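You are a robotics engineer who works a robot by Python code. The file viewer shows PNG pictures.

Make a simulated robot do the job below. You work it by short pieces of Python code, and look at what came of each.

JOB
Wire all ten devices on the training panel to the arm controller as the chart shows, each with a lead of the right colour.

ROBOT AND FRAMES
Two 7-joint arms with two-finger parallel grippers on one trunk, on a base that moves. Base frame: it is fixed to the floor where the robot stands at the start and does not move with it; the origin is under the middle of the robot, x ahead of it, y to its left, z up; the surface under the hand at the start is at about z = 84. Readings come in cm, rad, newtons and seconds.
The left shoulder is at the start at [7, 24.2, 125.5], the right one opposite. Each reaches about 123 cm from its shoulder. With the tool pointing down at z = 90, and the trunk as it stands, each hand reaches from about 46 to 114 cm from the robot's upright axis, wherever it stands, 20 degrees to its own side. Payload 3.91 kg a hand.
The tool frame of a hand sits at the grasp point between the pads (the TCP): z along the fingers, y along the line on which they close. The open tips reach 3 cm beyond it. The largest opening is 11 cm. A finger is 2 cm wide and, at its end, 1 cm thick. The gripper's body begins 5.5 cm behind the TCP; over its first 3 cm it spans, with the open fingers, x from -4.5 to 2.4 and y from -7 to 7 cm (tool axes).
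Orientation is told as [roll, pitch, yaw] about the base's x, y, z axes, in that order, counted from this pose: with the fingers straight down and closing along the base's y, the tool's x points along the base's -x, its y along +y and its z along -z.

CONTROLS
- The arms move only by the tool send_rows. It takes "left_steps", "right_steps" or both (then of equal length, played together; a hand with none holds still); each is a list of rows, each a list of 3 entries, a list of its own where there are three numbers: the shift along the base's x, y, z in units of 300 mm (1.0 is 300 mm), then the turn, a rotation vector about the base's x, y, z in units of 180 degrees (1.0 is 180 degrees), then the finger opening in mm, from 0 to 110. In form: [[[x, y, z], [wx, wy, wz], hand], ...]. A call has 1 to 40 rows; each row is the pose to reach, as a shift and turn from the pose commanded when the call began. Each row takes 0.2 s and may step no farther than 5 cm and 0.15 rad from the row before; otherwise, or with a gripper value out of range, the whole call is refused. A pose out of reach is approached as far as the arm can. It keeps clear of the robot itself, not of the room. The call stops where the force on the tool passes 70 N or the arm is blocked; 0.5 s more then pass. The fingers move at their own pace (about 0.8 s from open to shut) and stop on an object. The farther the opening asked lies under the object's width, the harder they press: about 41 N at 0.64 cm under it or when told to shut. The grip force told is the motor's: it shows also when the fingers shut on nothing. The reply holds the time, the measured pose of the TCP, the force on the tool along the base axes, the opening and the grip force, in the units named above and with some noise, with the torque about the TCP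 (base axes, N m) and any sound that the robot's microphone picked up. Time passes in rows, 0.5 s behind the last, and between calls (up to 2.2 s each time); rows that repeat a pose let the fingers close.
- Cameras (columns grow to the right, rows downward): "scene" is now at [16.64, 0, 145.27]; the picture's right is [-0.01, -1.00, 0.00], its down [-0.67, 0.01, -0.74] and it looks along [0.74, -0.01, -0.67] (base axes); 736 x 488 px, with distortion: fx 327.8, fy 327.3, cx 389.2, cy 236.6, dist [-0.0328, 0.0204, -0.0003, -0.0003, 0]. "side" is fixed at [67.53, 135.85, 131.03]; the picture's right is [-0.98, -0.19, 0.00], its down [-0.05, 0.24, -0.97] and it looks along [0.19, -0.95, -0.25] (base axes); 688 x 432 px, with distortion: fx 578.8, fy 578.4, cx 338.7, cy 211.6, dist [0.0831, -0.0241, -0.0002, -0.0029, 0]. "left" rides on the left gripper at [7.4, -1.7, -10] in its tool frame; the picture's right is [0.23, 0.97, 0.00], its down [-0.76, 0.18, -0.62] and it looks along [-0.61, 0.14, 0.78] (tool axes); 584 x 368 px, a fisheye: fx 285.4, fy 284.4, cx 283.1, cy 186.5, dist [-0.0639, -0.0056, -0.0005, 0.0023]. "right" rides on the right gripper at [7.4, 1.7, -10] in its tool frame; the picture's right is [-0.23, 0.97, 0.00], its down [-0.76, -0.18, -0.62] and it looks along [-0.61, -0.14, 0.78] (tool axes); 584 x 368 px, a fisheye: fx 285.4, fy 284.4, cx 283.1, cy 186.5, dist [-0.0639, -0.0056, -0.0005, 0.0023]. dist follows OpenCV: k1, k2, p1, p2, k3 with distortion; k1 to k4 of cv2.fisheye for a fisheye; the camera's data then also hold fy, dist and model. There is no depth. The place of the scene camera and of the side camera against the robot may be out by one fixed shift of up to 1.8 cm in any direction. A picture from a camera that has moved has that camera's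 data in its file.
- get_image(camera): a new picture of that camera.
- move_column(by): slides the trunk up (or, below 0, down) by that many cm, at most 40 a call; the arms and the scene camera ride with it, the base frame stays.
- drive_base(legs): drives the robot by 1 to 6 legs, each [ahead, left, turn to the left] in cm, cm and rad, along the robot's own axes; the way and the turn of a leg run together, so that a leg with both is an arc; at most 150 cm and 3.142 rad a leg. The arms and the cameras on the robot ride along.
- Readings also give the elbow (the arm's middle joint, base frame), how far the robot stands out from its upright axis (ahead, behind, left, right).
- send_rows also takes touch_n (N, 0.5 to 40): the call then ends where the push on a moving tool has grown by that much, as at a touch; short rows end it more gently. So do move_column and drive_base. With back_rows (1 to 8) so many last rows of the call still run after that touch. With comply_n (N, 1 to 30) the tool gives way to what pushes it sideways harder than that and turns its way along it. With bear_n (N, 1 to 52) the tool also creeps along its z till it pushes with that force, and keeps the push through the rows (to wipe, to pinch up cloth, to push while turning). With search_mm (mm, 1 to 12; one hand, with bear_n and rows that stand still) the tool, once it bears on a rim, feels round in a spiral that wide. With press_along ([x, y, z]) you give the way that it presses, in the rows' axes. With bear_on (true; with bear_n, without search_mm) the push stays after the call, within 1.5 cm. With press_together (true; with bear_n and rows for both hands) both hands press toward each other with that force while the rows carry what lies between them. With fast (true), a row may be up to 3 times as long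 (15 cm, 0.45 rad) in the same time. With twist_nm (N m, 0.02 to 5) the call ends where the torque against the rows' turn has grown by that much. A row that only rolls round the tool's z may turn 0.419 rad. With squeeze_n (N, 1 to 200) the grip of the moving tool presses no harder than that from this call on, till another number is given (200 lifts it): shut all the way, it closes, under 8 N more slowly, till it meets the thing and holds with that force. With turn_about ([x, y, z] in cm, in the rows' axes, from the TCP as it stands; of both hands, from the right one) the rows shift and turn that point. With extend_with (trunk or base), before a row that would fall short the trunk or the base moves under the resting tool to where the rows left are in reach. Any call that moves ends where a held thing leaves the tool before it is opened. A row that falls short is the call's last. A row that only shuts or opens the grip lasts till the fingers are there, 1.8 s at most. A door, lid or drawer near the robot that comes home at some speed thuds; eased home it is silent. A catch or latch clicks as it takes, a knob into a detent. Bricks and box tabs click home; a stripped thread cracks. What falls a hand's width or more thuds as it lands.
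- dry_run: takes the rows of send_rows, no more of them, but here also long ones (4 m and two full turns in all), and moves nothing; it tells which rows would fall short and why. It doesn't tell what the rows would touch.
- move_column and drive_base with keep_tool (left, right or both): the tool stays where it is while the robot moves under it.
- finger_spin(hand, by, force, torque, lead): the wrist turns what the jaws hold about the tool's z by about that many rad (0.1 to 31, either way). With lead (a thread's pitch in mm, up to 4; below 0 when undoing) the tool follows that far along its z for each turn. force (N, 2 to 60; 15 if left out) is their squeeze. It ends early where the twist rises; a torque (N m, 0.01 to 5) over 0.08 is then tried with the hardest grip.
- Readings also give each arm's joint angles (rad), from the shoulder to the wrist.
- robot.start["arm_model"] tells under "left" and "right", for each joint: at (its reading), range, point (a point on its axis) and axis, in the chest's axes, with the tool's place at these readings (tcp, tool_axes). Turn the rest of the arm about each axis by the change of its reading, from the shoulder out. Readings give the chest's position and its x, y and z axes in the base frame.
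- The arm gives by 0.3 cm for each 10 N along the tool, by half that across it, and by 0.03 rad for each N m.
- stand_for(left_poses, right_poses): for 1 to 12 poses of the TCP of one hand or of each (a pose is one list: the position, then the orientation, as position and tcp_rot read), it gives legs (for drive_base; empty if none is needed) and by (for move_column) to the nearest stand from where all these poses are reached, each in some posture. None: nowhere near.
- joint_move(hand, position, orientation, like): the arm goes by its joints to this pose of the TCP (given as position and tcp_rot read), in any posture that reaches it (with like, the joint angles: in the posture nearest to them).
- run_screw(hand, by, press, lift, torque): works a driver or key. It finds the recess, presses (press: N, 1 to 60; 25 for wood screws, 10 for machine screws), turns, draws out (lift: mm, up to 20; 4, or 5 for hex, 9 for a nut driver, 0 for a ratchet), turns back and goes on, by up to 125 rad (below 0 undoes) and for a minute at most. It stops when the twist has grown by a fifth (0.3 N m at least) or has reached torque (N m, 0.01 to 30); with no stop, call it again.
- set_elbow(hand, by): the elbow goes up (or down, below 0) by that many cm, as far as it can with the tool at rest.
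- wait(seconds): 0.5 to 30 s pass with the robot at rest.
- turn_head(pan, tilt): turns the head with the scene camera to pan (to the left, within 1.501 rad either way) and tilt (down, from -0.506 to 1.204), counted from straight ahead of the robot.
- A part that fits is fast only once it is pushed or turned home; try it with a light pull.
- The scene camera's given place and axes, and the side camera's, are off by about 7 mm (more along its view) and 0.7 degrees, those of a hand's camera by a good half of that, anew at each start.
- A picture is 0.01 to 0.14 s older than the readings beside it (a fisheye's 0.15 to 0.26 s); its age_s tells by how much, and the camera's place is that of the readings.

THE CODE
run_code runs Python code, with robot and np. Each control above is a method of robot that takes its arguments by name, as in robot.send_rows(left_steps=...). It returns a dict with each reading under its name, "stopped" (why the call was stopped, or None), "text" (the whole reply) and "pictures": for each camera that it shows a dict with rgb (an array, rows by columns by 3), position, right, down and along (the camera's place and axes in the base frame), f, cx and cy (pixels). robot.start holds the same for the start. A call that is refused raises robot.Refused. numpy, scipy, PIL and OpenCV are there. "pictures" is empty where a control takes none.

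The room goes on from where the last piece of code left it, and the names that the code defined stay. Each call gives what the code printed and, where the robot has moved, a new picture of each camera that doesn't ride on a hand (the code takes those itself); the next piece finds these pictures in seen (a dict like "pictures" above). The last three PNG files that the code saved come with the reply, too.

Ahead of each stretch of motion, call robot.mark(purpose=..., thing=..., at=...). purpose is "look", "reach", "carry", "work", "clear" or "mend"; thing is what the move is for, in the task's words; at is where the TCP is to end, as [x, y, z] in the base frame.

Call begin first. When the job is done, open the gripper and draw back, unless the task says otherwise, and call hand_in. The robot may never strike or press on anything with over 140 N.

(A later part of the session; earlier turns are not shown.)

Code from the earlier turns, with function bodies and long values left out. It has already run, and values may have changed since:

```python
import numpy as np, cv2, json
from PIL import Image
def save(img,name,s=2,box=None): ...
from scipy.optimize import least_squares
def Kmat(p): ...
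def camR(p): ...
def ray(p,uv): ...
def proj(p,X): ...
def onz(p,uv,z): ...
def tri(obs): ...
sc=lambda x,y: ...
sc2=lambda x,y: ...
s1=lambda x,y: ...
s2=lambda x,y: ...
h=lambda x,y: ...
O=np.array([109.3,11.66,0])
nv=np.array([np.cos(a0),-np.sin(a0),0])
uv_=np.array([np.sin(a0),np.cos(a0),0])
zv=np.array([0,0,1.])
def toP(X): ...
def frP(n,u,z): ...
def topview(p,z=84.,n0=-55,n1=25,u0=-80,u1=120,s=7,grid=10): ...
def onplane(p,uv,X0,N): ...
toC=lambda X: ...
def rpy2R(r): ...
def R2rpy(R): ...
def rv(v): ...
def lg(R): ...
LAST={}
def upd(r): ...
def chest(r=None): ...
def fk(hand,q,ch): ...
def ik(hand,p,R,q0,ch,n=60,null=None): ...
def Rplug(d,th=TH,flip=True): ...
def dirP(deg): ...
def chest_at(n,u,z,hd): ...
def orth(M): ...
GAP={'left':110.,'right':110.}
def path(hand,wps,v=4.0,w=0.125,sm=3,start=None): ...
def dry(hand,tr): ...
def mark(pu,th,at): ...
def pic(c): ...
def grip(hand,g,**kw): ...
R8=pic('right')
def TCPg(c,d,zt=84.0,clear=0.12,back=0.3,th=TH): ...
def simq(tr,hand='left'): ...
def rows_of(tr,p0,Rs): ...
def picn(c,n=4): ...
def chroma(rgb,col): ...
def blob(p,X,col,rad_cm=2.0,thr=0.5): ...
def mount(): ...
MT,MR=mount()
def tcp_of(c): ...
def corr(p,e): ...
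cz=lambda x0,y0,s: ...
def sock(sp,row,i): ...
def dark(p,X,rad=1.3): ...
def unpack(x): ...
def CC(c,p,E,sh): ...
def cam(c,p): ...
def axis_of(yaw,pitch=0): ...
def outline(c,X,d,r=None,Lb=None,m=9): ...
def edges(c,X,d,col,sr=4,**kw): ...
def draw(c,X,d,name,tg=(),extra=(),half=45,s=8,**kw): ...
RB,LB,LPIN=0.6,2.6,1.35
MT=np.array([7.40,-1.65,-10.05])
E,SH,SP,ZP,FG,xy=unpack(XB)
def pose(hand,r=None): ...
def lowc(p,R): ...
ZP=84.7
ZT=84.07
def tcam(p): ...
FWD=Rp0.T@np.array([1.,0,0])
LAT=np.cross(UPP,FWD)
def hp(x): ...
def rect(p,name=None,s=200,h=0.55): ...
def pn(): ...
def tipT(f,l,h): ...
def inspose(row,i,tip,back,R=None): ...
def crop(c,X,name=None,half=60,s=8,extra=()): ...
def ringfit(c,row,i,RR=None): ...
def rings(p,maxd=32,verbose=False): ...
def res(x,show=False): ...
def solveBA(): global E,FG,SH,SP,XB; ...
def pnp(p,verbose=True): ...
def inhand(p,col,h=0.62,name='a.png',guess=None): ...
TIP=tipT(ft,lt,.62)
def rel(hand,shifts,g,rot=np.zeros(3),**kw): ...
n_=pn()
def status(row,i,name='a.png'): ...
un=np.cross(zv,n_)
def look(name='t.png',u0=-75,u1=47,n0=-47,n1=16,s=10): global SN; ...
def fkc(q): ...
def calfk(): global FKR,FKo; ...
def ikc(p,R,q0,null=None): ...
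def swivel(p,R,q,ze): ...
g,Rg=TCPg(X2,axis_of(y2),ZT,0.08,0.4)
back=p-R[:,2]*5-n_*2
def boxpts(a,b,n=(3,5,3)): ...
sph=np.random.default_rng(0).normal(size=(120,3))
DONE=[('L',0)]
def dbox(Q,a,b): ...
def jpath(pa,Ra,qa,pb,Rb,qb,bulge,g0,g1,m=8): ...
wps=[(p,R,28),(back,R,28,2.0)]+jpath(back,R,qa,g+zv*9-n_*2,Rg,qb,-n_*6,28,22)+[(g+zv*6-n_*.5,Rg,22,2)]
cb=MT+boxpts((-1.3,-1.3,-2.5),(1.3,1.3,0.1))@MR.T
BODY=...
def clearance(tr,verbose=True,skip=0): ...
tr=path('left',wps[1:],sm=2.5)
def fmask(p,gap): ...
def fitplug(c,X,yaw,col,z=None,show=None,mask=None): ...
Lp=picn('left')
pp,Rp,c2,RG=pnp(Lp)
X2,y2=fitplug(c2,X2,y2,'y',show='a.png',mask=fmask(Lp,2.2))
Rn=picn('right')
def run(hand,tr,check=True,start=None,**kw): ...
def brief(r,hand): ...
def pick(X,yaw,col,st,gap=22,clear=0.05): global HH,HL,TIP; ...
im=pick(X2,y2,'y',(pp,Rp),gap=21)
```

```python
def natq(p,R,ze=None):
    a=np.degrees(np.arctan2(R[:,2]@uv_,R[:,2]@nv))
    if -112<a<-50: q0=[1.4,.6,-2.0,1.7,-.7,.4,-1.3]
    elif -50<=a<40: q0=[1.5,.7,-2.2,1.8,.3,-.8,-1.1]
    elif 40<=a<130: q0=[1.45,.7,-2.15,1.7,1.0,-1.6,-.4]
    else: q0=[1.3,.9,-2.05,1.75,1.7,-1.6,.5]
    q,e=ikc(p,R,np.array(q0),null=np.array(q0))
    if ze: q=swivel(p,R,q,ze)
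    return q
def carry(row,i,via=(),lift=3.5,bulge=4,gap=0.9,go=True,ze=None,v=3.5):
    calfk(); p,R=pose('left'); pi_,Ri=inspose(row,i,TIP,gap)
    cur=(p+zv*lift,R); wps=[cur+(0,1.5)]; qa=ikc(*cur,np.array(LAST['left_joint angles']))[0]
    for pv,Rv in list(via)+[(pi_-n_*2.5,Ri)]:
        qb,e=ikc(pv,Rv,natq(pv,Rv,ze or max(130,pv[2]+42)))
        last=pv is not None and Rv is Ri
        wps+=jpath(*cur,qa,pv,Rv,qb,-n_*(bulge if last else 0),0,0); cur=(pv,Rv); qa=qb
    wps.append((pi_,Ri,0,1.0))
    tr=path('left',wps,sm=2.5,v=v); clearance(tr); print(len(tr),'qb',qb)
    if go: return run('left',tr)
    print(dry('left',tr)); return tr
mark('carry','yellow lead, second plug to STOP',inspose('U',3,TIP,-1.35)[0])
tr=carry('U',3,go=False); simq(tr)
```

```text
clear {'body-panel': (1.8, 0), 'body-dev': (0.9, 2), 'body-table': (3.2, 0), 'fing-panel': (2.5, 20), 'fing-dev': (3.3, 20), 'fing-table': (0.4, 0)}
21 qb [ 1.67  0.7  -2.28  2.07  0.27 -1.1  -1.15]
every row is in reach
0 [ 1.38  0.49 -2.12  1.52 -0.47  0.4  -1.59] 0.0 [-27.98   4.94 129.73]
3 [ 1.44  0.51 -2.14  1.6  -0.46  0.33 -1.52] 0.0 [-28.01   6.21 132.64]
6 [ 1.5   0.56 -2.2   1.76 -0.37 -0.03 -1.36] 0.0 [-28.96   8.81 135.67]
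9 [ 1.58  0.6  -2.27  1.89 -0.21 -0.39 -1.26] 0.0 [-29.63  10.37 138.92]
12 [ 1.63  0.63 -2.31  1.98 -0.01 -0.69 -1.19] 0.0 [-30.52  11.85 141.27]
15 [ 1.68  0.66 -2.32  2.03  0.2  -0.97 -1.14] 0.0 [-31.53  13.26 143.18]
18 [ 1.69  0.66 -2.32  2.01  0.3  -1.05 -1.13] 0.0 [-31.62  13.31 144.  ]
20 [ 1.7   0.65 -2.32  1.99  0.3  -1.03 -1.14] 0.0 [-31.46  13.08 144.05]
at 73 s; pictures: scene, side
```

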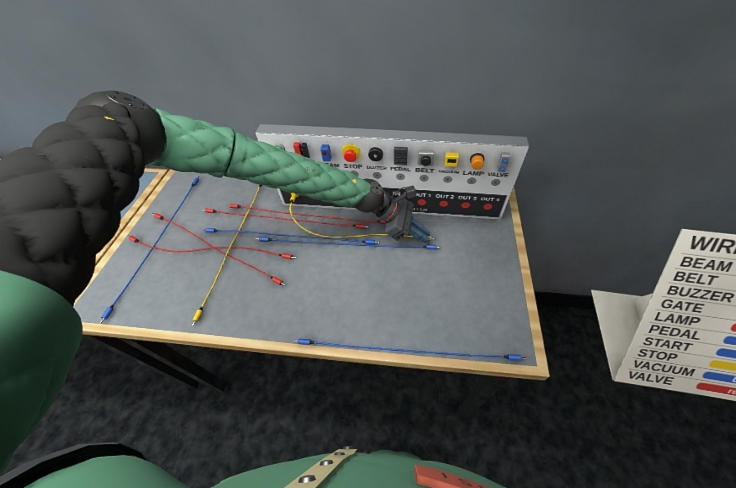

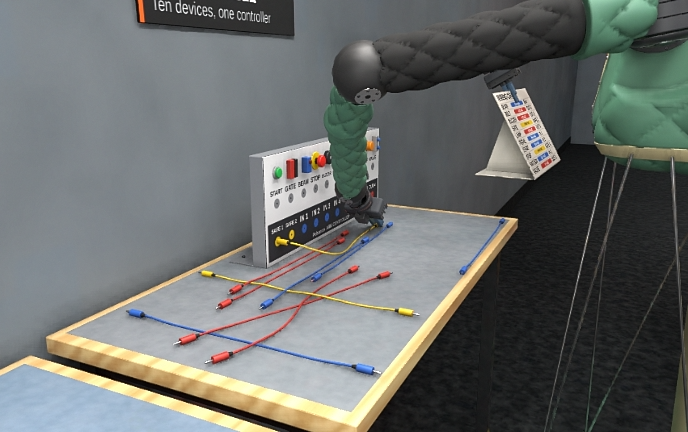

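```python
def carry(row,i,via=(),lift=3.5,out=0,bulge=4,gap=0.9,go=True,ze=None,v=3.5):
    calfk(); p,R=pose('left'); pi_,Ri=inspose(row,i,TIP,gap)
    cur=(p+zv*lift-n_*out,R); wps=[(p+zv*1.2,R,0,1.2),cur+(0,2)]; qa=ikc(*cur,np.array(LAST['left_joint angles']))[0]
    for pv,Rv in list(via)+[(pi_-n_*2.5,Ri)]:
        qb,e=ikc(pv,Rv,natq(pv,Rv,ze or max(130,pv[2]+42)))
        wps+=jpath(*cur,qa,pv,Rv,qb,-n_*(bulge if Rv is Ri else 0),0,0); cur=(pv,Rv); qa=qb
    wps.append((pi_,Ri,0,1.0))
    tr=path('left',wps,sm=2.5,v=v); clearance(tr); print(len(tr),'qb',qb)
    if go: return run('left',tr)
    print(dry('left',tr)); return tr
def aim(row,i,col,name='a.png',h=None):
    global TIP,AIM
    h=HH if h is None else h
    p=picn('left',5); pp,Rp,c2,RG=pnp(p); ft,lt,yw,im=inhand(p,col,h); TIP=tipT(ft,lt,h)
    e=pp+Rp@TIP-sock(SP,row,i); print('tip-socket',toP(O+e),'dir',toP(O+Rp@FWD).round(3)); AIM=(e,pp,Rp,p)
    Image.fromarray(np.hstack([cv2.resize(im,(260,500)),cv2.resize(p['rgb'][:,60:540],(652,500),interpolation=cv2.INTER_CUBIC)])).save(name)
r=carry('U',3,out=1.5)
aim('U',3,'y')
```

```text
clear {'body-panel': (1.8, 0), 'body-dev': (1.7, 2), 'body-table': (3.1, 0), 'fing-panel': (2.5, 20), 'fing-dev': (3.3, 21), 'fing-table': (0.3, 0)}
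22 qb [ 1.67  0.7  -2.28  2.07  0.27 -1.1  -1.15]
t 77.7 | P [ -5.63 -24.35 100.99] F [ 0.6 -0.7  0.9] gap 1.16 gf 41.5 q [ 1.6  0.7 -2.2  2.   0.3 -1.1 -1.3] elb [-34.  16. 139.]
pnp ['U0', 'U1', 'U2', 'U3', 'U4', 'U5', 'U6', 'U7', 'L0', 'L1', 'L2', 'L4', 'L5'] res 0.08 px dp [-0.19 -0.19  0.02] dR [ 2.96 -1.41 -0.01]
front arc 1.87 width 1.16 l0 -0.01 yaw 0.4 -> tip f 3.12 l 0.00
tip-socket [-1.23  0.1  -0.13] dir [1. 0. 0.]
at 78 s; pictures: scene, side, a.png
```

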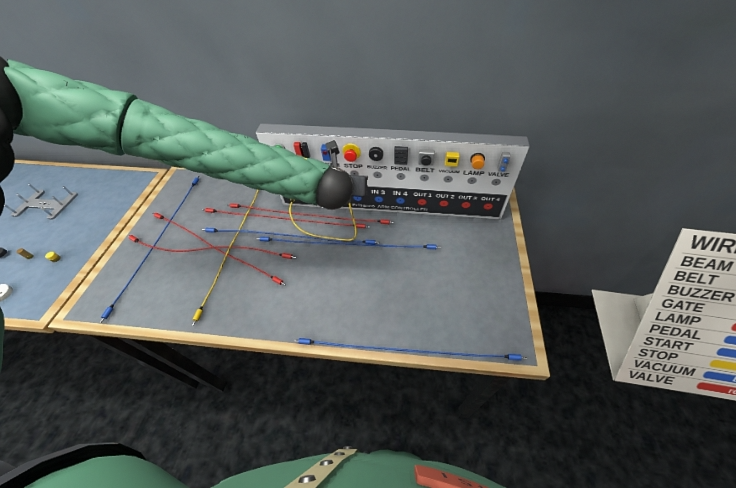

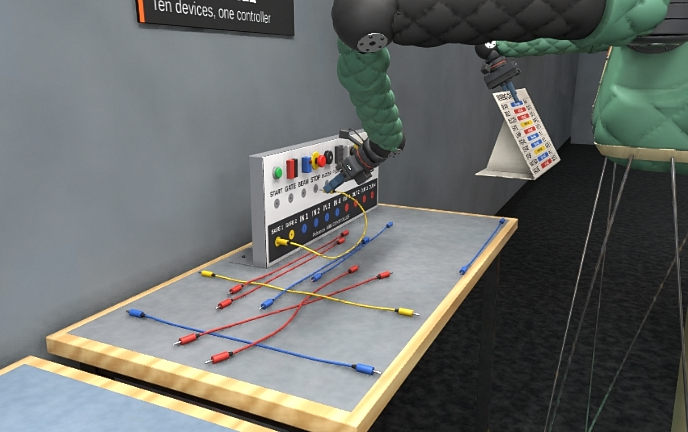

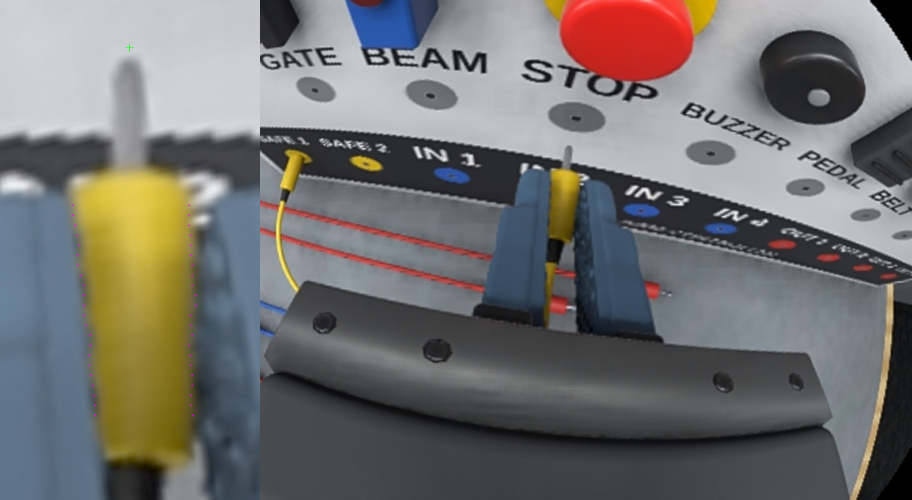

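```python
def push(row,i,what,bear=16):
    e=-AIM[0]; dn=e@n_; lat=e-n_*dn
    mark('work',what,inspose(row,i,TIP,-1.35)[0])
    rel('left',[lat+n_*(dn-0.35)*s for s in(.5,1)],0)
    r=rel('left',[np.zeros(3)]*2,0,bear_n=bear,search_mm=5,press_along=n_.tolist())
    snap='snap' in r['text']
    d=depth(row,i)
    if snap and d>1.2:
        F0=np.array(r['left_ft_force'])@n_
        r=rel('left',[-n_*s for s in np.arange(0.07,0.5,0.07)],0,touch_n=float(np.clip(3-F0,3,8)))
        d=depth(row,i)
        if r['stopped'] and d>1.2 and (row,i) not in DONE: DONE.append((row,i)); print('HOLDS')
    return r
def depth(row,i,name='b.png'):
    p=picn('left',3); pp,Rp,c2,RG=pnp(p,False); e=toP(O+pp+Rp@TIP-sock(SP,row,i)); print('tip-socket',e,len(RG))
    crop(c2,pp+Rp@(TIP-FWD*1.6),name,half=45,s=4,extra=[sock(SP,row,i)]); return e[0]
r=push('U',3,'yellow lead, push the plug into STOP')
```

```text
t 78.4 | P [ -4.55 -24.61 101.  ] F [-0.9 -0.6 -0.4] gap 1.16 gf 41.3 q [ 1.6  0.7 -2.2  2.   0.3 -1.1 -1.3] elb [-34.  16. 140.]
t 83.5 | P [ -2.85 -24.62 101.37] F [-2.2  0.6  0.3] gap 1.16 gf 41.1 q [ 1.6  0.7 -2.2  2.   0.4 -1.1 -1.3] elb [-33.  16. 140.]
   >> the left tool went since the first touch: [0.69, -0.25, 0.17]
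   >> heard: snap
   >> stopped in row 2 (left hand): it sank and bears again, or is held from two sides; the commanded pose is now the measured one
tip-socket [1.44 0.04 0.08] 8
t 84.8 | P [ -2.86 -24.61 101.37] F [ 2.3  0.5 -1.5] gap 1.16 gf 41.3 q [ 1.6  0.7 -2.2  2.   0.4 -1.1 -1.3] elb [-33.  16. 140.]
   >> stopped in row 4 (left hand): the force on the tool changed by as much as was asked; the commanded pose now lies on the row's line, as far along as the tool got
tip-socket [1.44 0.04 0.08] 8
HOLDS
at 85 s; pictures: scene, side, b.png
```

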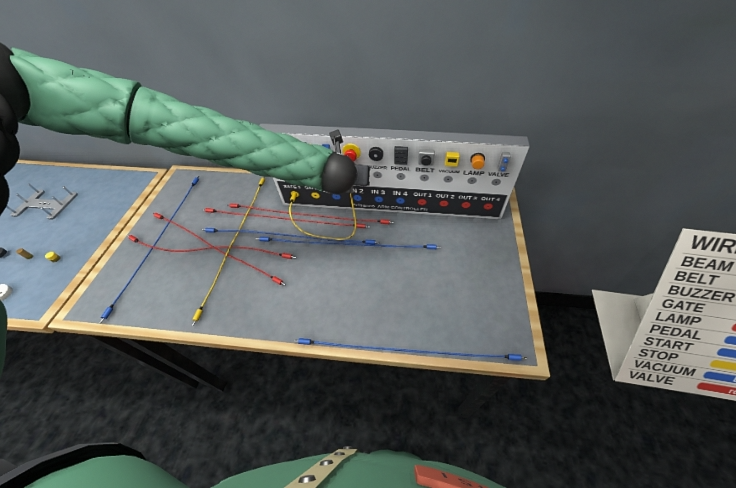

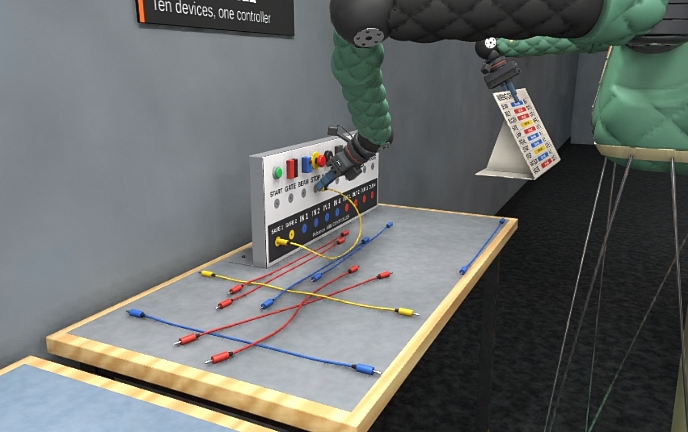

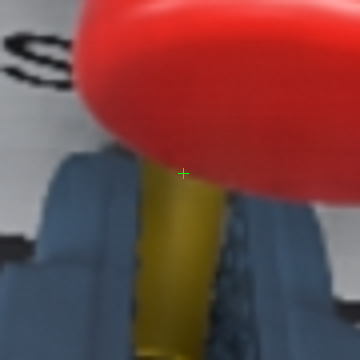

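```python
look('a.png',u0=-60,u1=45,n0=-32,n1=5,s=13)
Dn=picn('side',5); save(Dn['rgb'],'b.png',6,(215,170,415,320))
```

```text
at 85 s; pictures: a.png, b.png
```

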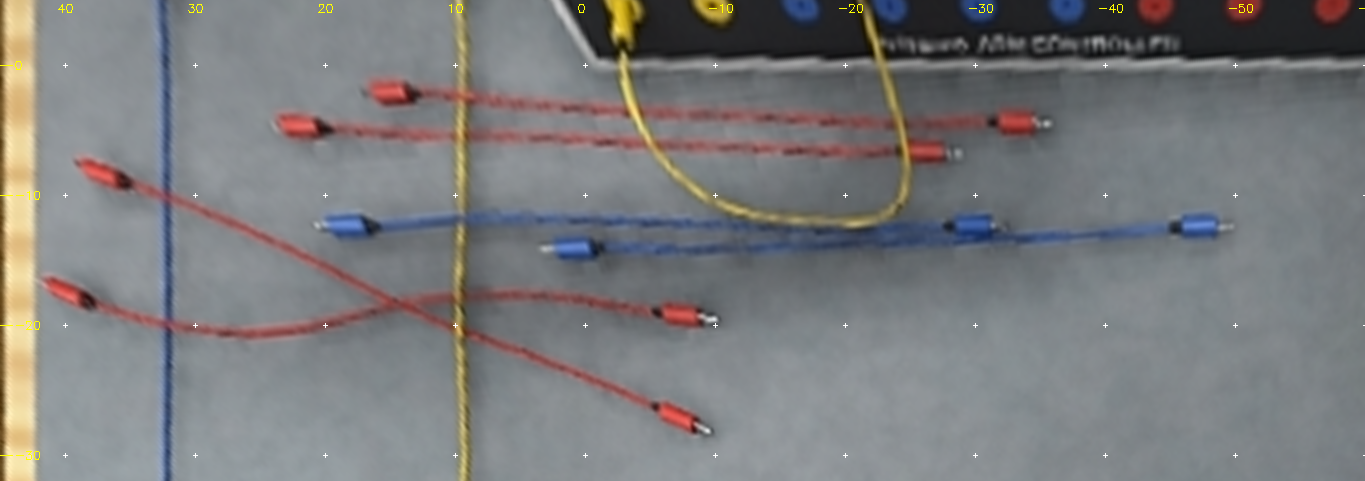

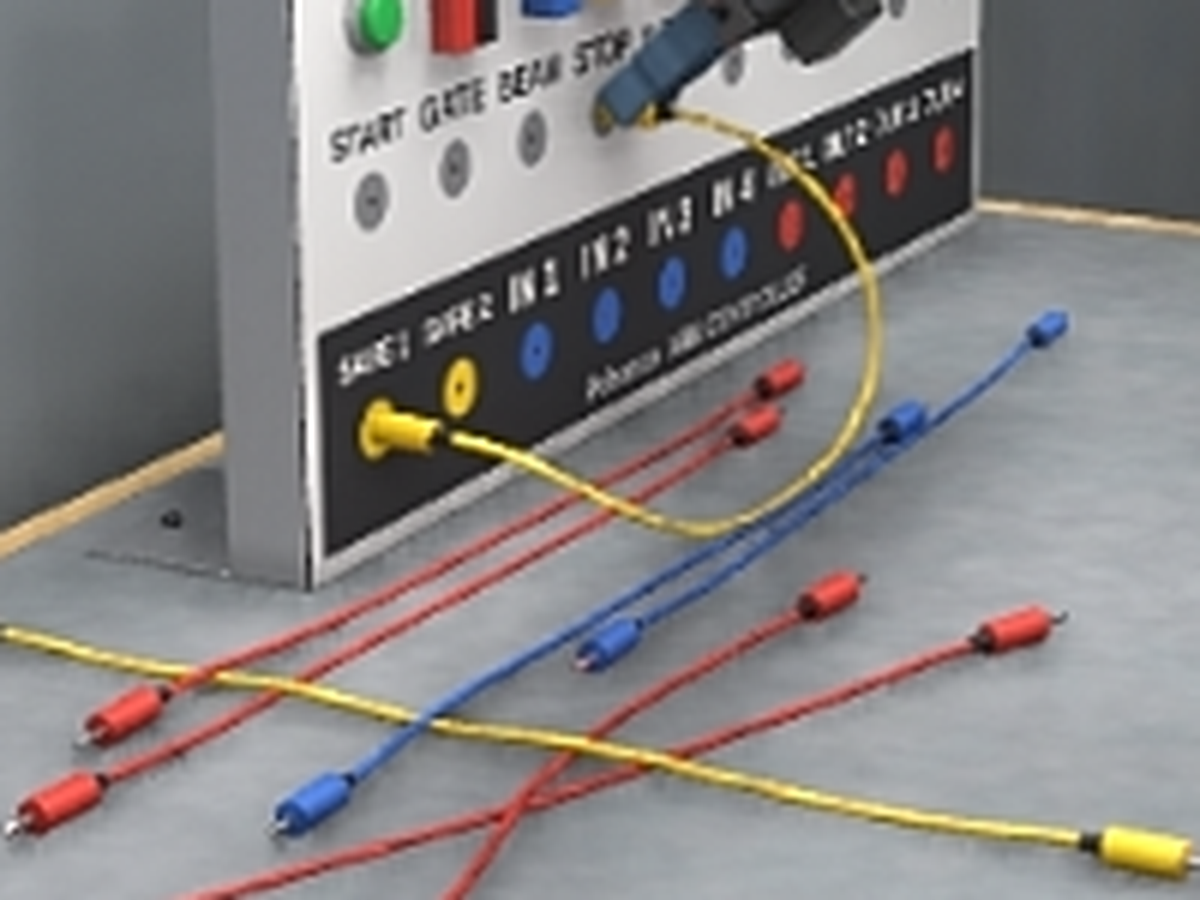

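```python
def hover_pose(X,yaw,hz=5.5,side=0.3):
    g,Rg=TCPg(X,axis_of(yaw),ZT,0.05,0.4); return g+zv*hz+Rg@LAT*side,Rg,g
def to_plug(X,yaw,what,release=True,via=(),bulge=5,up=4,go=True,ze=None,side=0.3,gap=30,retreat=5):
    calfk(); p,R=pose('left'); ph,Rg,g=hover_pose(X,yaw,side=side)
    wps=[];cur=(p,R)
    if release: cur=(p-R[:,2]*retreat-n_*1.5,R); wps=[cur+(28,2.0)]
    qa=ikc(*cur,np.array(LAST['left_joint angles']))[0]
    for pv,Rv in list(via)+[(ph+zv*up,Rg)]:
        qb,e=ikc(pv,Rv,natq(pv,Rv,ze or max(130,pv[2]+36)))
        wps+=jpath(*cur,qa,pv,Rv,qb,-n_*(bulge if Rv is Rg else 0),28,gap); cur=(pv,Rv); qa=qb
    wps.append((ph,Rg,gap,2.0))
    g0=GAP['left']
    if release: GAP['left']=28
    tr=path('left',wps,sm=2.5); GAP['left']=g0
    cl=clearance(tr,skip=4 if release else 0); t=dry('left',tr); print(len(tr),'qb',qb,t)
    if not go or t!='every row is in reach' or min(v[0] for v in cl.values())<0.7: print('NOT RUN'); return tr
    if release:
        mark('clear',what[0],p-R[:,2]*retreat); grip('left',28)
    mark('reach',what[1],g)
    return run('left',tr,check=False)
def see(X,yaw,col,name='a.png'):
    global ST,XP,YP
    p=picn('left',4); pp,Rp,c2,RG=pnp(p); ST=(pp,Rp)
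    XP,YP=fitplug(c2,X,yaw,col,show='z.png',mask=fmask(p,GAP['left']/10))
    Image.fromarray(np.hstack([np.array(Image.open('z.png')),cv2.resize(p['rgb'][:,60:540],(626,480),interpolation=cv2.INTER_CUBIC)])).save(name)
    import os; os.remove('z.png')
X2,y2=fitplug(SN,frP(-12.3,-47.2,ZP),np.radians(-87),'b')
r=to_plug(X2,y2,('yellow lead, second plug','blue lead for BEAM and IN 4, first plug'))
if isinstance(r,dict): see(X2,y2,'b')
```

```text
plug [-12.33 -47.23  84.7 ] yaw -89.4 r 0.600 L 2.60 n 31 med 0.09
clear {'body-dev': (3.7, 18), 'fing-dev': (2.3, 6), 'fing-plugs': (3.7, 4)}
22 qb [ 1.42  0.6  -1.99  1.78 -1.07  0.34 -0.92] every row is in reach
t 85.7 | P [ -2.89 -24.61 101.37] F [-0.3 -0.1  0.7] gap 2.88 gf 0.1 q [ 1.6  0.7 -2.2  2.   0.4 -1.1 -1.3] elb [-33.  16. 140.]
t 90.4 | P [-11.99 -45.03  92.47] F [0.4 0.1 1. ] gap 2.98 gf 0.1 q [ 1.5  0.5 -2.2  1.7 -0.5  0.2 -1.4] elb [-28.   6. 136.]
pnp ['L6', 'L7', 'L8'] res 0.04 px dp [ 0.03 -0.07  0.34] dR [-1.25 -0.4  -0.58]
plug [-12.22 -47.2   84.7 ] yaw -88.0 r 0.600 L 2.61 n 31 med 0.04
at 90 s; pictures: scene, side, a.png
```

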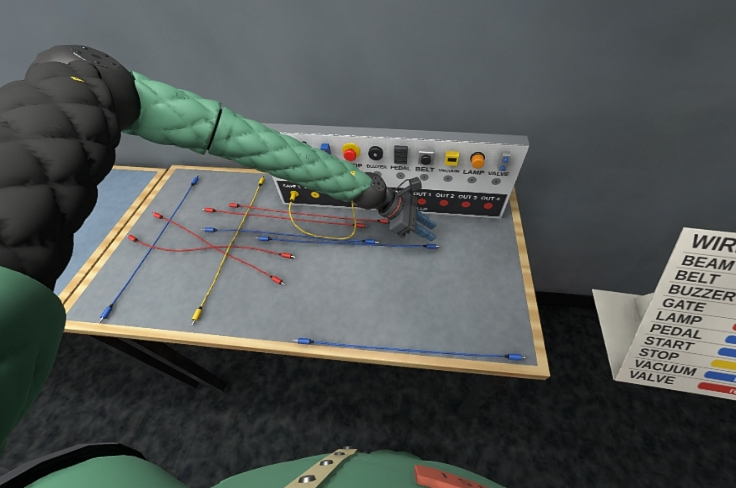

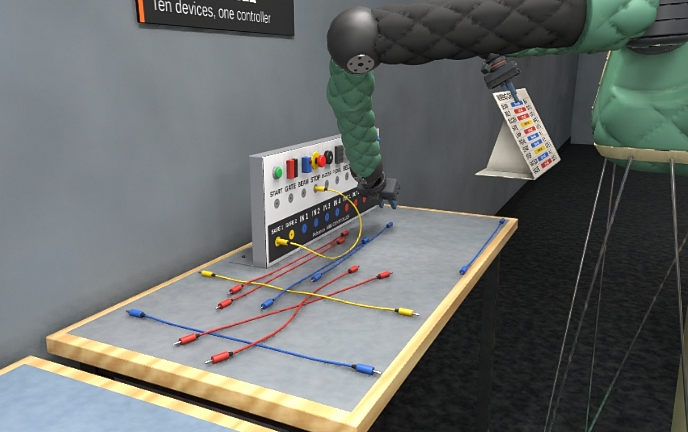

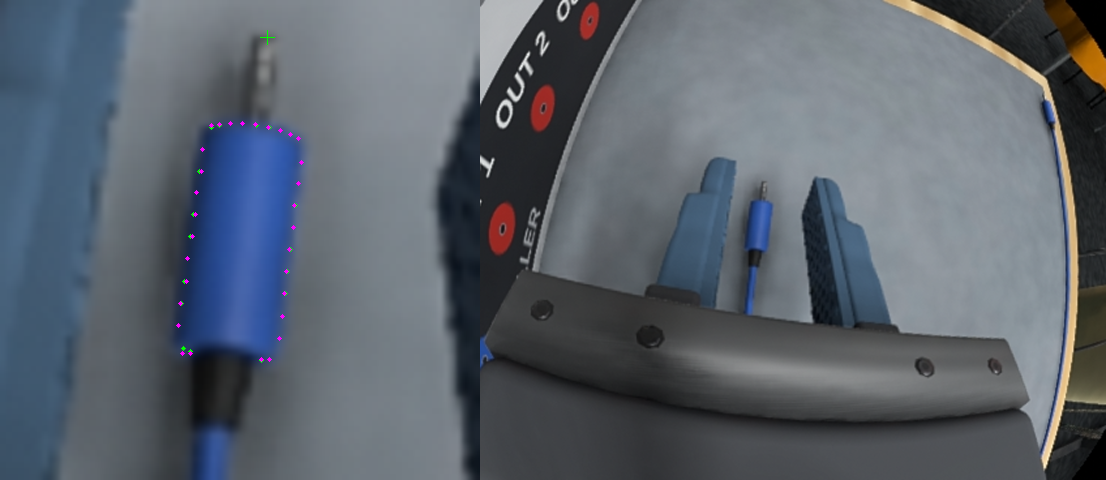

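```python
print(toP(ST[0]),toP(pose('left')[0]),toP(hover_pose(X2,y2)[0]))
p=picn('left',4); pp,Rp,c2,RG=pnp(p); print(toP(pp),toP(tcp_of(p)[0]),p['age_s'])
see(X2,y2,'b'); import os; os.remove('a.png')
```

```text
[-11.84 -45.02  92.48] [-11.86 -44.96  92.14] [-12.05 -45.17  92.31]
pnp ['L6', 'L7', 'L8'] res 0.04 px dp [ 0.03 -0.07  0.34] dR [-1.23 -0.41 -0.62]
[-11.84 -45.02  92.48] [-11.86 -44.96  92.14] 0.162
pnp ['L6', 'L7', 'L8'] res 0.04 px dp [ 0.03 -0.07  0.34] dR [-1.23 -0.41 -0.57]
plug [-12.23 -47.2   84.7 ] yaw -88.0 r 0.600 L 2.61 n 31 med 0.04
at 90 s; pictures: none, as the robot has not moved
```

```python
CMD=hover_pose(X2,y2)[:2]
_pose0=pose
def pose(hand,r=None):
    if r is None and hand=='left': return CMD
    r=r or LAST
    return np.array(r[hand+'_position'],float),rpy2R(r[hand+'_tcp_rot'])
def run(hand,tr,check=True,start=None,**kw):
    global CMD
    if check:
        t=dry(hand,tr)
        if t!='every row is in reach': print('DRY:',t); return None
    p0,Rs=pose(hand)
    for i in range(0,len(tr),40):
        part=tr[i:i+40]
        r=upd(robot.send_rows(**{hand+'_steps':rows_of(part,p0,Rs)},**kw))
        GAP[hand]=part[-1][2]
        if r['stopped']: break
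        p0,Rs=part[-1][0],part[-1][1]
    if hand=='left':
        CMD=pose(hand,r) if r['stopped'] else (p0,Rs)
        print('  read-cmd',toP(O+pose(hand,r)[0]-CMD[0]),'rot',(lg(pose(hand,r)[1]@CMD[1].T)*1000).round(0))
    brief(r,hand); return r
def rel(hand,shifts,g,**kw):
    p,R=pose(hand); return run(hand,[(p+np.array(s),R,g) for s in shifts],check=False,**kw)
_path0=path
def path(hand,wps,v=4.0,w=0.125,sm=3,start=None): return _path0(hand,wps,v,w,max(sm,3.5) if sm>2.2 else sm,None)
def pick(X,yaw,col,st=None,gap=22,clear=0.05):
    global HH,HL,TIP
    g,Rg=TCPg(X,axis_of(yaw),ZT,clear,0.4)
    tr=path('left',[(g+zv*2.5,Rg,gap),(g,Rg,gap,1.0)],v=2.0,sm=2); clearance(tr)
    r=run('left',tr+[(g,Rg,gap),(g,Rg,0)])
    HL=picn('left'); p1,R1=tcp_of(HL); z=np.mean([lowc(p1,R1)[2],lowc(*pose('left',r))[2],ZT+clear])
    HH=float(np.clip(ZP-z,.3,.66)); print('corner z',lowc(p1,R1)[2].round(2),lowc(*pose('left',r))[2].round(2),'h',round(HH,2))
    ft,lt,yw,im=inhand(HL,col,HH); TIP=tipT(ft,lt,HH)
    ok=1.0<r['left_finger_gap']<1.3 and abs(lt)<.35 and 2.9<ft<3.6
    if not ok: print('GRIP NOT AS PLANNED'); Image.fromarray(HL['rgb']).resize((1168,736)).save('a.png')
    return ok
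def aim(row,i,col,name='a.png',h=None):
    global TIP,AIM
    h=HH if h is None else h
    p=picn('left',5); pp,Rp,c2,RG=pnp(p); ft,lt,yw,im=inhand(p,col,h); TIP=tipT(ft,lt,h)
    e=pp+Rp@TIP-sock(SP,row,i); ec=CMD[0]+CMD[1]@TIP-sock(SP,row,i); er=pose('left',LAST)[0]+pose('left',LAST)[1]@TIP-sock(SP,row,i)
    print('tip-socket pnp',toP(O+e),'cmd',toP(O+ec),'read',toP(O+er)); AIM=((e+ec)/2,pp,Rp,p)
    Image.fromarray(np.hstack([cv2.resize(im,(260,500)),cv2.resize(p['rgb'][:,60:540],(652,500),interpolation=cv2.INTER_CUBIC)])).save(name)
if pick(XP,YP,'b'):
    mark('carry','blue lead, first plug to IN 4',inspose('L',5,TIP,-1.35)[0])
    r=carry('L',5,out=0.5,bulge=3)
    if r: aim('L',5,'b')
```

```text
clear {'body-table': (2.8, 5), 'fing-table': (0.1, 5)}
  read-cmd [0.07 0.24 0.02] rot [3. 3. 2.]
t 92.5 | P [-12.23 -44.91  86.83] F [ 0.9  1.  -0.2] gap 1.14 gf 40.9 q [ 1.4  0.5 -2.2  1.7 -0.5  0.2 -1.5] elb [-28.   6. 131.]
corner z 84.09 84.13 h 0.59
front arc 2.22 width 1.19 l0 -0.03 yaw -0.6 -> tip f 3.47 l -0.05
clear {'body-table': (3.0, 0), 'fing-panel': (2.9, 21), 'fing-table': (0.2, 0)}
22 qb [ 1.47  0.45 -2.2   1.9   0.25 -1.21 -1.09]
  read-cmd [-0.03  0.11  0.01] rot [-1.  0. -5.]
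t 97.0 | P [ -5.83 -37.2   91.46] F [ 0.4 -0.5  0.1] gap 1.14 gf 41.0 q [ 1.5  0.4 -2.2  1.9  0.3 -1.2 -1.1] elb [-27.   3. 134.]
pnp ['U6', 'U7', 'L2', 'L3', 'L4', 'L5', 'L6', 'L7', 'L8'] res 0.13 px dp [-0.01 -0.08  0.06] dR [1.96 1.18 2.71]
front arc 2.23 width 1.23 l0 0.00 yaw -0.7 -> tip f 3.48 l -0.02
tip-socket pnp [-1.07  0.08 -0.01] cmd [-0.89  0.03  0.  ] read [-0.92  0.1   0.01]
at 97 s; pictures: scene, side, a.png
```

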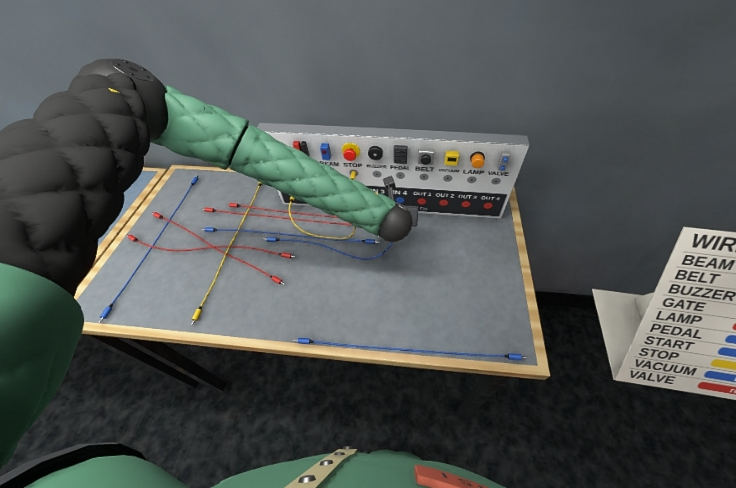

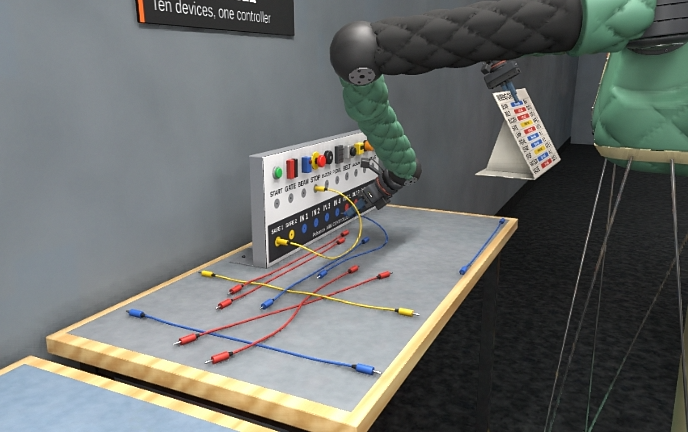

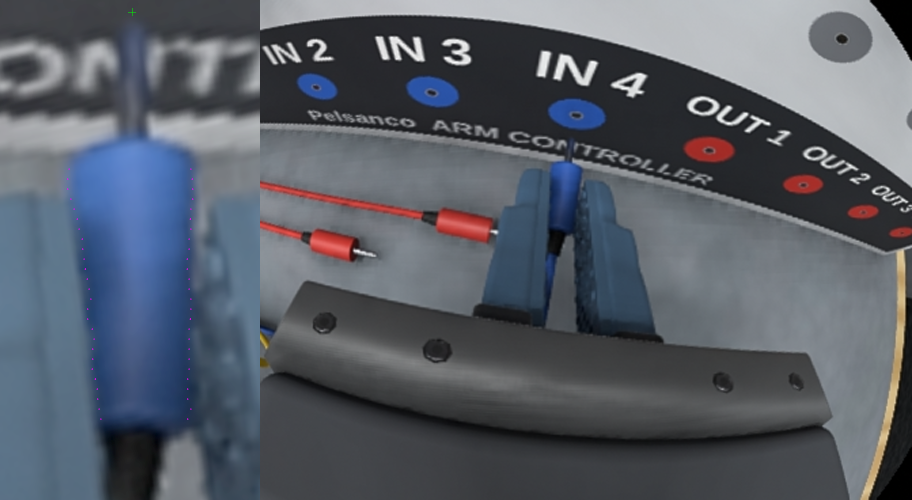

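```python
r=push('L',5,'blue lead, push the plug into IN 4')
look('a.png',u0=-60,u1=45,n0=-32,n1=5,s=11)
```

```text
read-cmd [-0.05  0.02  0.12] rot [-1.  0. -5.]
t 97.7 | P [ -5.22 -37.34  91.57] F [-0.3  0.2 -0.7] gap 1.14 gf 41.1 q [ 1.5  0.4 -2.2  1.8  0.3 -1.2 -1.1] elb [-26.   3. 134.]
  read-cmd [0. 0. 0.] rot [0. 0. 0.]
t 101.8 | P [ -3.36 -37.42  91.56] F [-2.  -0.5  2.2] gap 1.14 gf 40.5 q [ 1.5  0.4 -2.2  1.8  0.3 -1.1 -1.1] elb [-26.   3. 134.]
   >> the left tool went since the first touch: [0.9, -0.31, 0.09]
   >> heard: snap
   >> stopped in row 2 (left hand): it sank and bears again, or is held from two sides; the commanded pose is now the measured one
tip-socket [1.49 0.04 0.06] 9
  read-cmd [-0. -0.  0.] rot [0. 0. 0.]
t 103.3 | P [ -3.35 -37.42  91.57] F [-0.1  0.6 -1.4] gap 1.14 gf 41.5 q [ 1.5  0.4 -2.2  1.8  0.3 -1.1 -1.1] elb [-26.   3. 134.]
   >> stopped in row 5 (left hand): the force on the tool changed by as much as was asked; the commanded pose now lies on the row's line, as far along as the tool got
tip-socket [1.49 0.04 0.06] 9
HOLDS
at 103 s; pictures: scene, side, b.png, a.png
```

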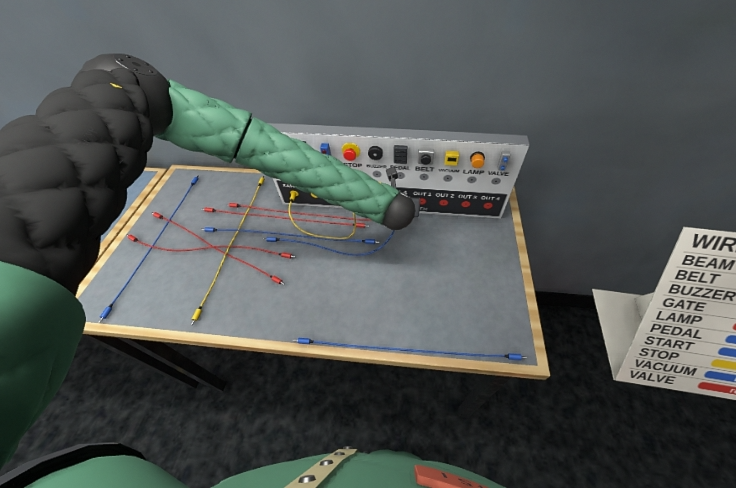

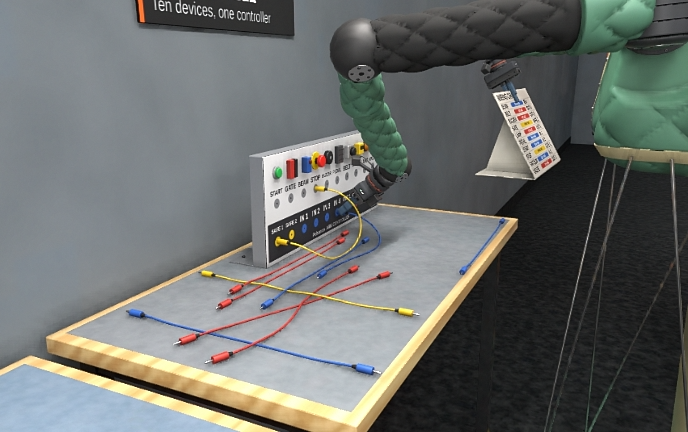

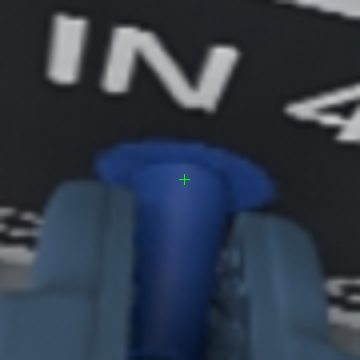

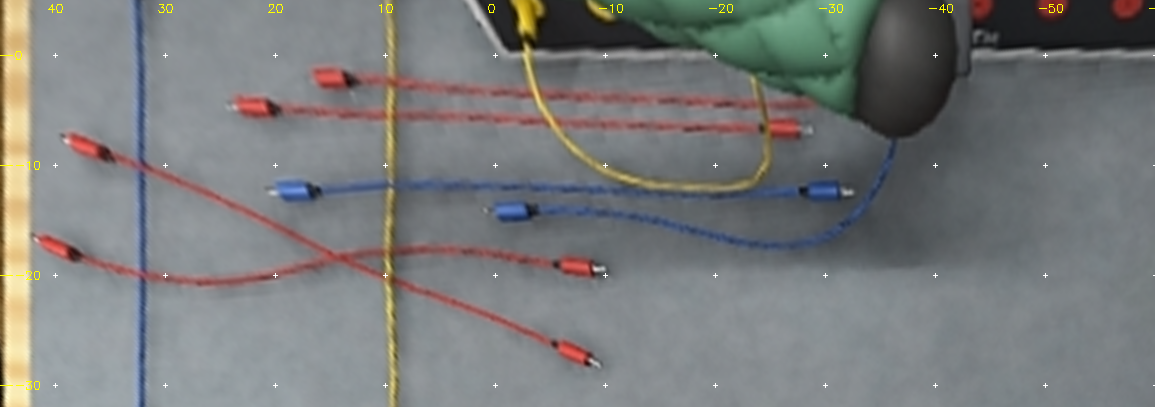

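```python
X2,y2=fitplug(SN,frP(-14.2,-1.6,ZP),np.radians(90),'b')
r=to_plug(X2,y2,('blue lead, first plug','blue lead for BEAM and IN 4, second plug'),via=[(frP(-19,-24,102),Rplug(dirP(40)))],bulge=1,retreat=9)
if isinstance(r,dict): see(X2,y2,'b')
```

```text
plug [-14.13  -1.49  84.7 ] yaw 92.2 r 0.600 L 2.60 n 30 med 0.05
clear {}
25 qb [ 1.39  0.83 -1.95  1.85  0.94 -1.92 -0.41] every row is in reach
t 103.8 | P [ -3.4  -37.28  91.83] F [0.2 0.2 0. ] gap 2.87 gf 0.0 q [ 1.5  0.4 -2.2  1.8  0.3 -1.1 -1.1] elb [-26.   3. 134.]
  read-cmd [0.11 0.05 0.12] rot [ 2. -2. -3.]
t 109.4 | P [-14.24  -3.5   92.43] F [ 0.6 -0.  -0.6] gap 2.96 gf 0.0 q [ 1.4  0.8 -2.   1.8  0.9 -1.9 -0.4] elb [-37.  19. 131.]
pnp ['L0'] res 0.03 px dp [ 0.14 -0.11  0.13] dR [-0.64 -0.88 -0.47]
plug [-14.08  -1.51  84.7 ] yaw 93.8 r 0.600 L 2.58 n 31 med 0.18
at 109 s; pictures: scene, side, a.png
```

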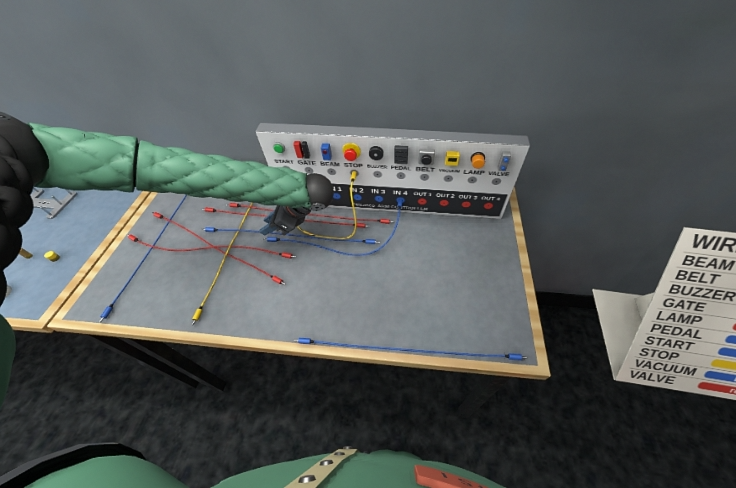

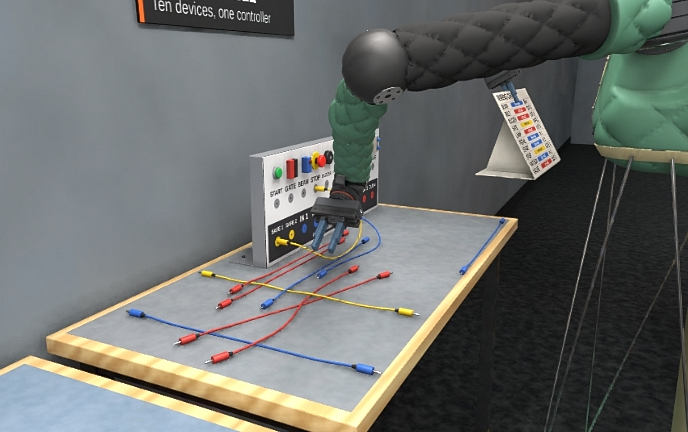

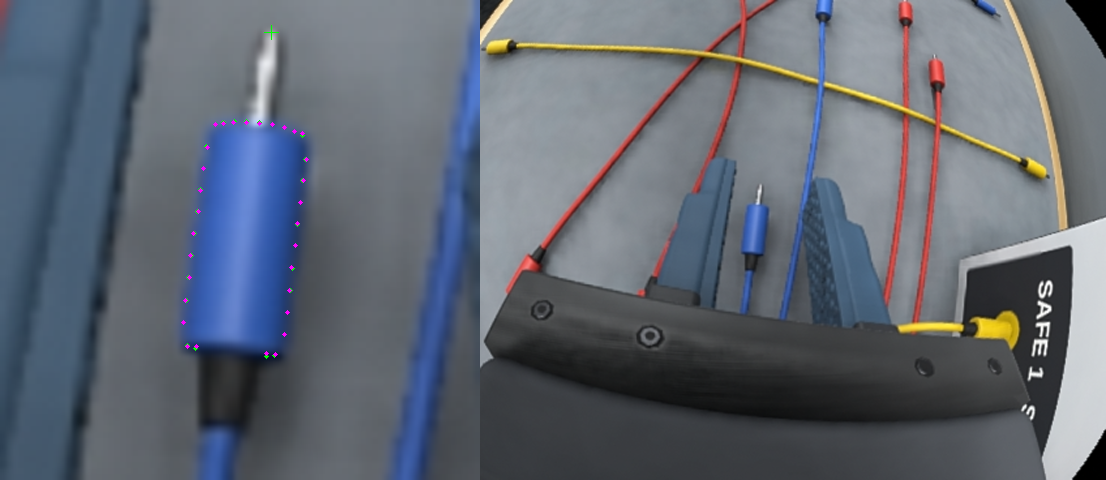

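```python
if pick(XP,np.radians(93.2),'b',gap=19):
    mark('carry','blue lead, second plug to BEAM',inspose('U',2,TIP,-1.35)[0])
    r=carry('U',2,lift=4,out=2.5,bulge=5)
    if r: aim('U',2,'b')
```

```text
clear {'body-table': (2.8, 5), 'fing-table': (0.1, 5)}
  read-cmd [ 0.02 -0.02  0.18] rot [ 4.  2. -5.]
t 111.3 | P [-13.94  -3.58  86.99] F [1.  0.3 1. ] gap 1.18 gf 41.1 q [ 1.3  0.7 -2.   1.7  0.9 -1.8 -0.4] elb [-36.  17. 128.]
corner z 84.33 84.3 h 0.45
front arc 1.90 width 1.10 l0 -0.01 yaw -0.1 -> tip f 3.15 l -0.01
clear {'body-table': (3.0, 0), 'fing-panel': (2.6, 22), 'fing-dev': (3.2, 21), 'fing-table': (0.2, 0)}
23 qb [ 1.7   0.82 -2.31  2.08  0.24 -1.02 -1.21]
  read-cmd [-0.03  0.14  0.14] rot [-4.  3. -3.]
t 116.3 | P [ -5.53 -18.01 101.21] F [-0.8 -0.1 -0.8] gap 1.18 gf 41.6 q [ 1.6  0.9 -2.2  2.   0.3 -1.  -1.3] elb [-39.  22. 139.]
pnp ['U0', 'U1', 'U2', 'U3', 'U4', 'U5', 'L0', 'L1', 'L3'] res 0.07 px dp [ 0.01 -0.09 -0.  ] dR [ 0.28 -0.09  1.67]
front arc 1.88 width 1.08 l0 -0.01 yaw 0.8 -> tip f 3.13 l 0.01
tip-socket pnp [-0.96  0.03  0.1 ] cmd [-0.92  0.02 -0.  ] read [-0.95  0.13  0.14]
at 116 s; pictures: scene, side, a.png
```

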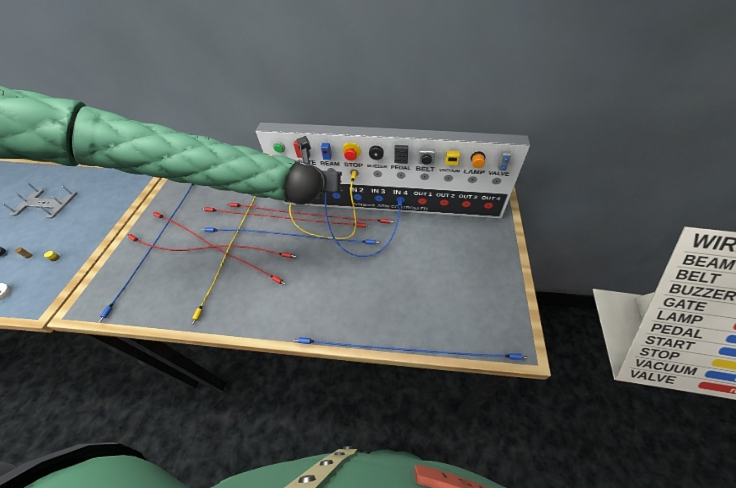

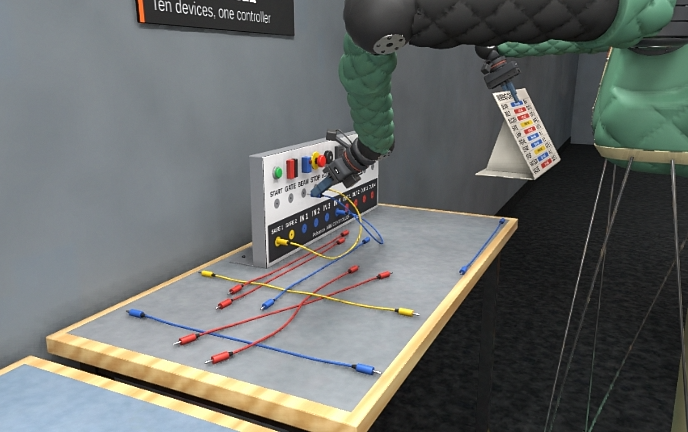

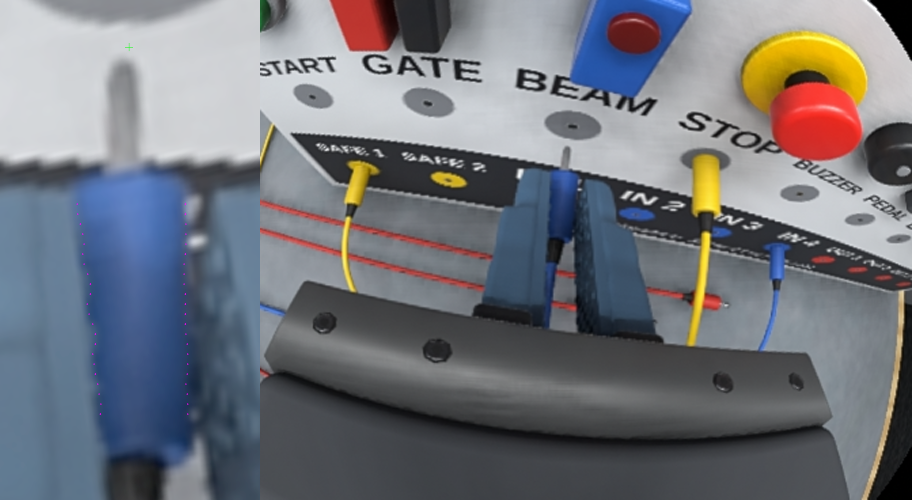

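```python
AIM=(AIM[0]+un*0.06,)+AIM[1:]
r=push('U',2,'blue lead, push the plug into BEAM')
look('a.png',s=9)
```

```text
read-cmd [0.02 0.03 0.23] rot [-4.  3. -3.]
t 117.0 | P [ -4.89 -18.2  101.25] F [ 0.7  0.2 -0.2] gap 1.18 gf 41.3 q [ 1.6  0.9 -2.1  2.   0.3 -1.  -1.3] elb [-38.  22. 139.]
  read-cmd [0. 0. 0.] rot [0. 0. 0.]
t 121.7 | P [ -2.95 -18.19 101.43] F [-1.3  1.   0.3] gap 1.18 gf 41.1 q [ 1.6  0.8 -2.2  2.   0.4 -1.  -1.4] elb [-37.  21. 140.]
   >> the left tool went since the first touch: [1.44, -0.3, 0.28]
   >> heard: snap
   >> stopped in row 2 (left hand): it sank and bears again, or is held from two sides; the commanded pose is now the measured one
tip-socket [1.42 0.02 0.09] 7
  read-cmd [0. 0. 0.] rot [0. 0. 0.]
t 123.3 | P [ -2.95 -18.18 101.42] F [-0.1  1.1  1.2] gap 1.18 gf 40.6 q [ 1.6  0.8 -2.2  2.   0.4 -1.  -1.4] elb [-37.  21. 140.]
   >> stopped in row 5 (left hand): the force on the tool changed by as much as was asked; the commanded pose now lies on the row's line, as far along as the tool got
tip-socket [1.42 0.02 0.1 ] 7
HOLDS
at 123 s; pictures: scene, side, b.png, a.png
```

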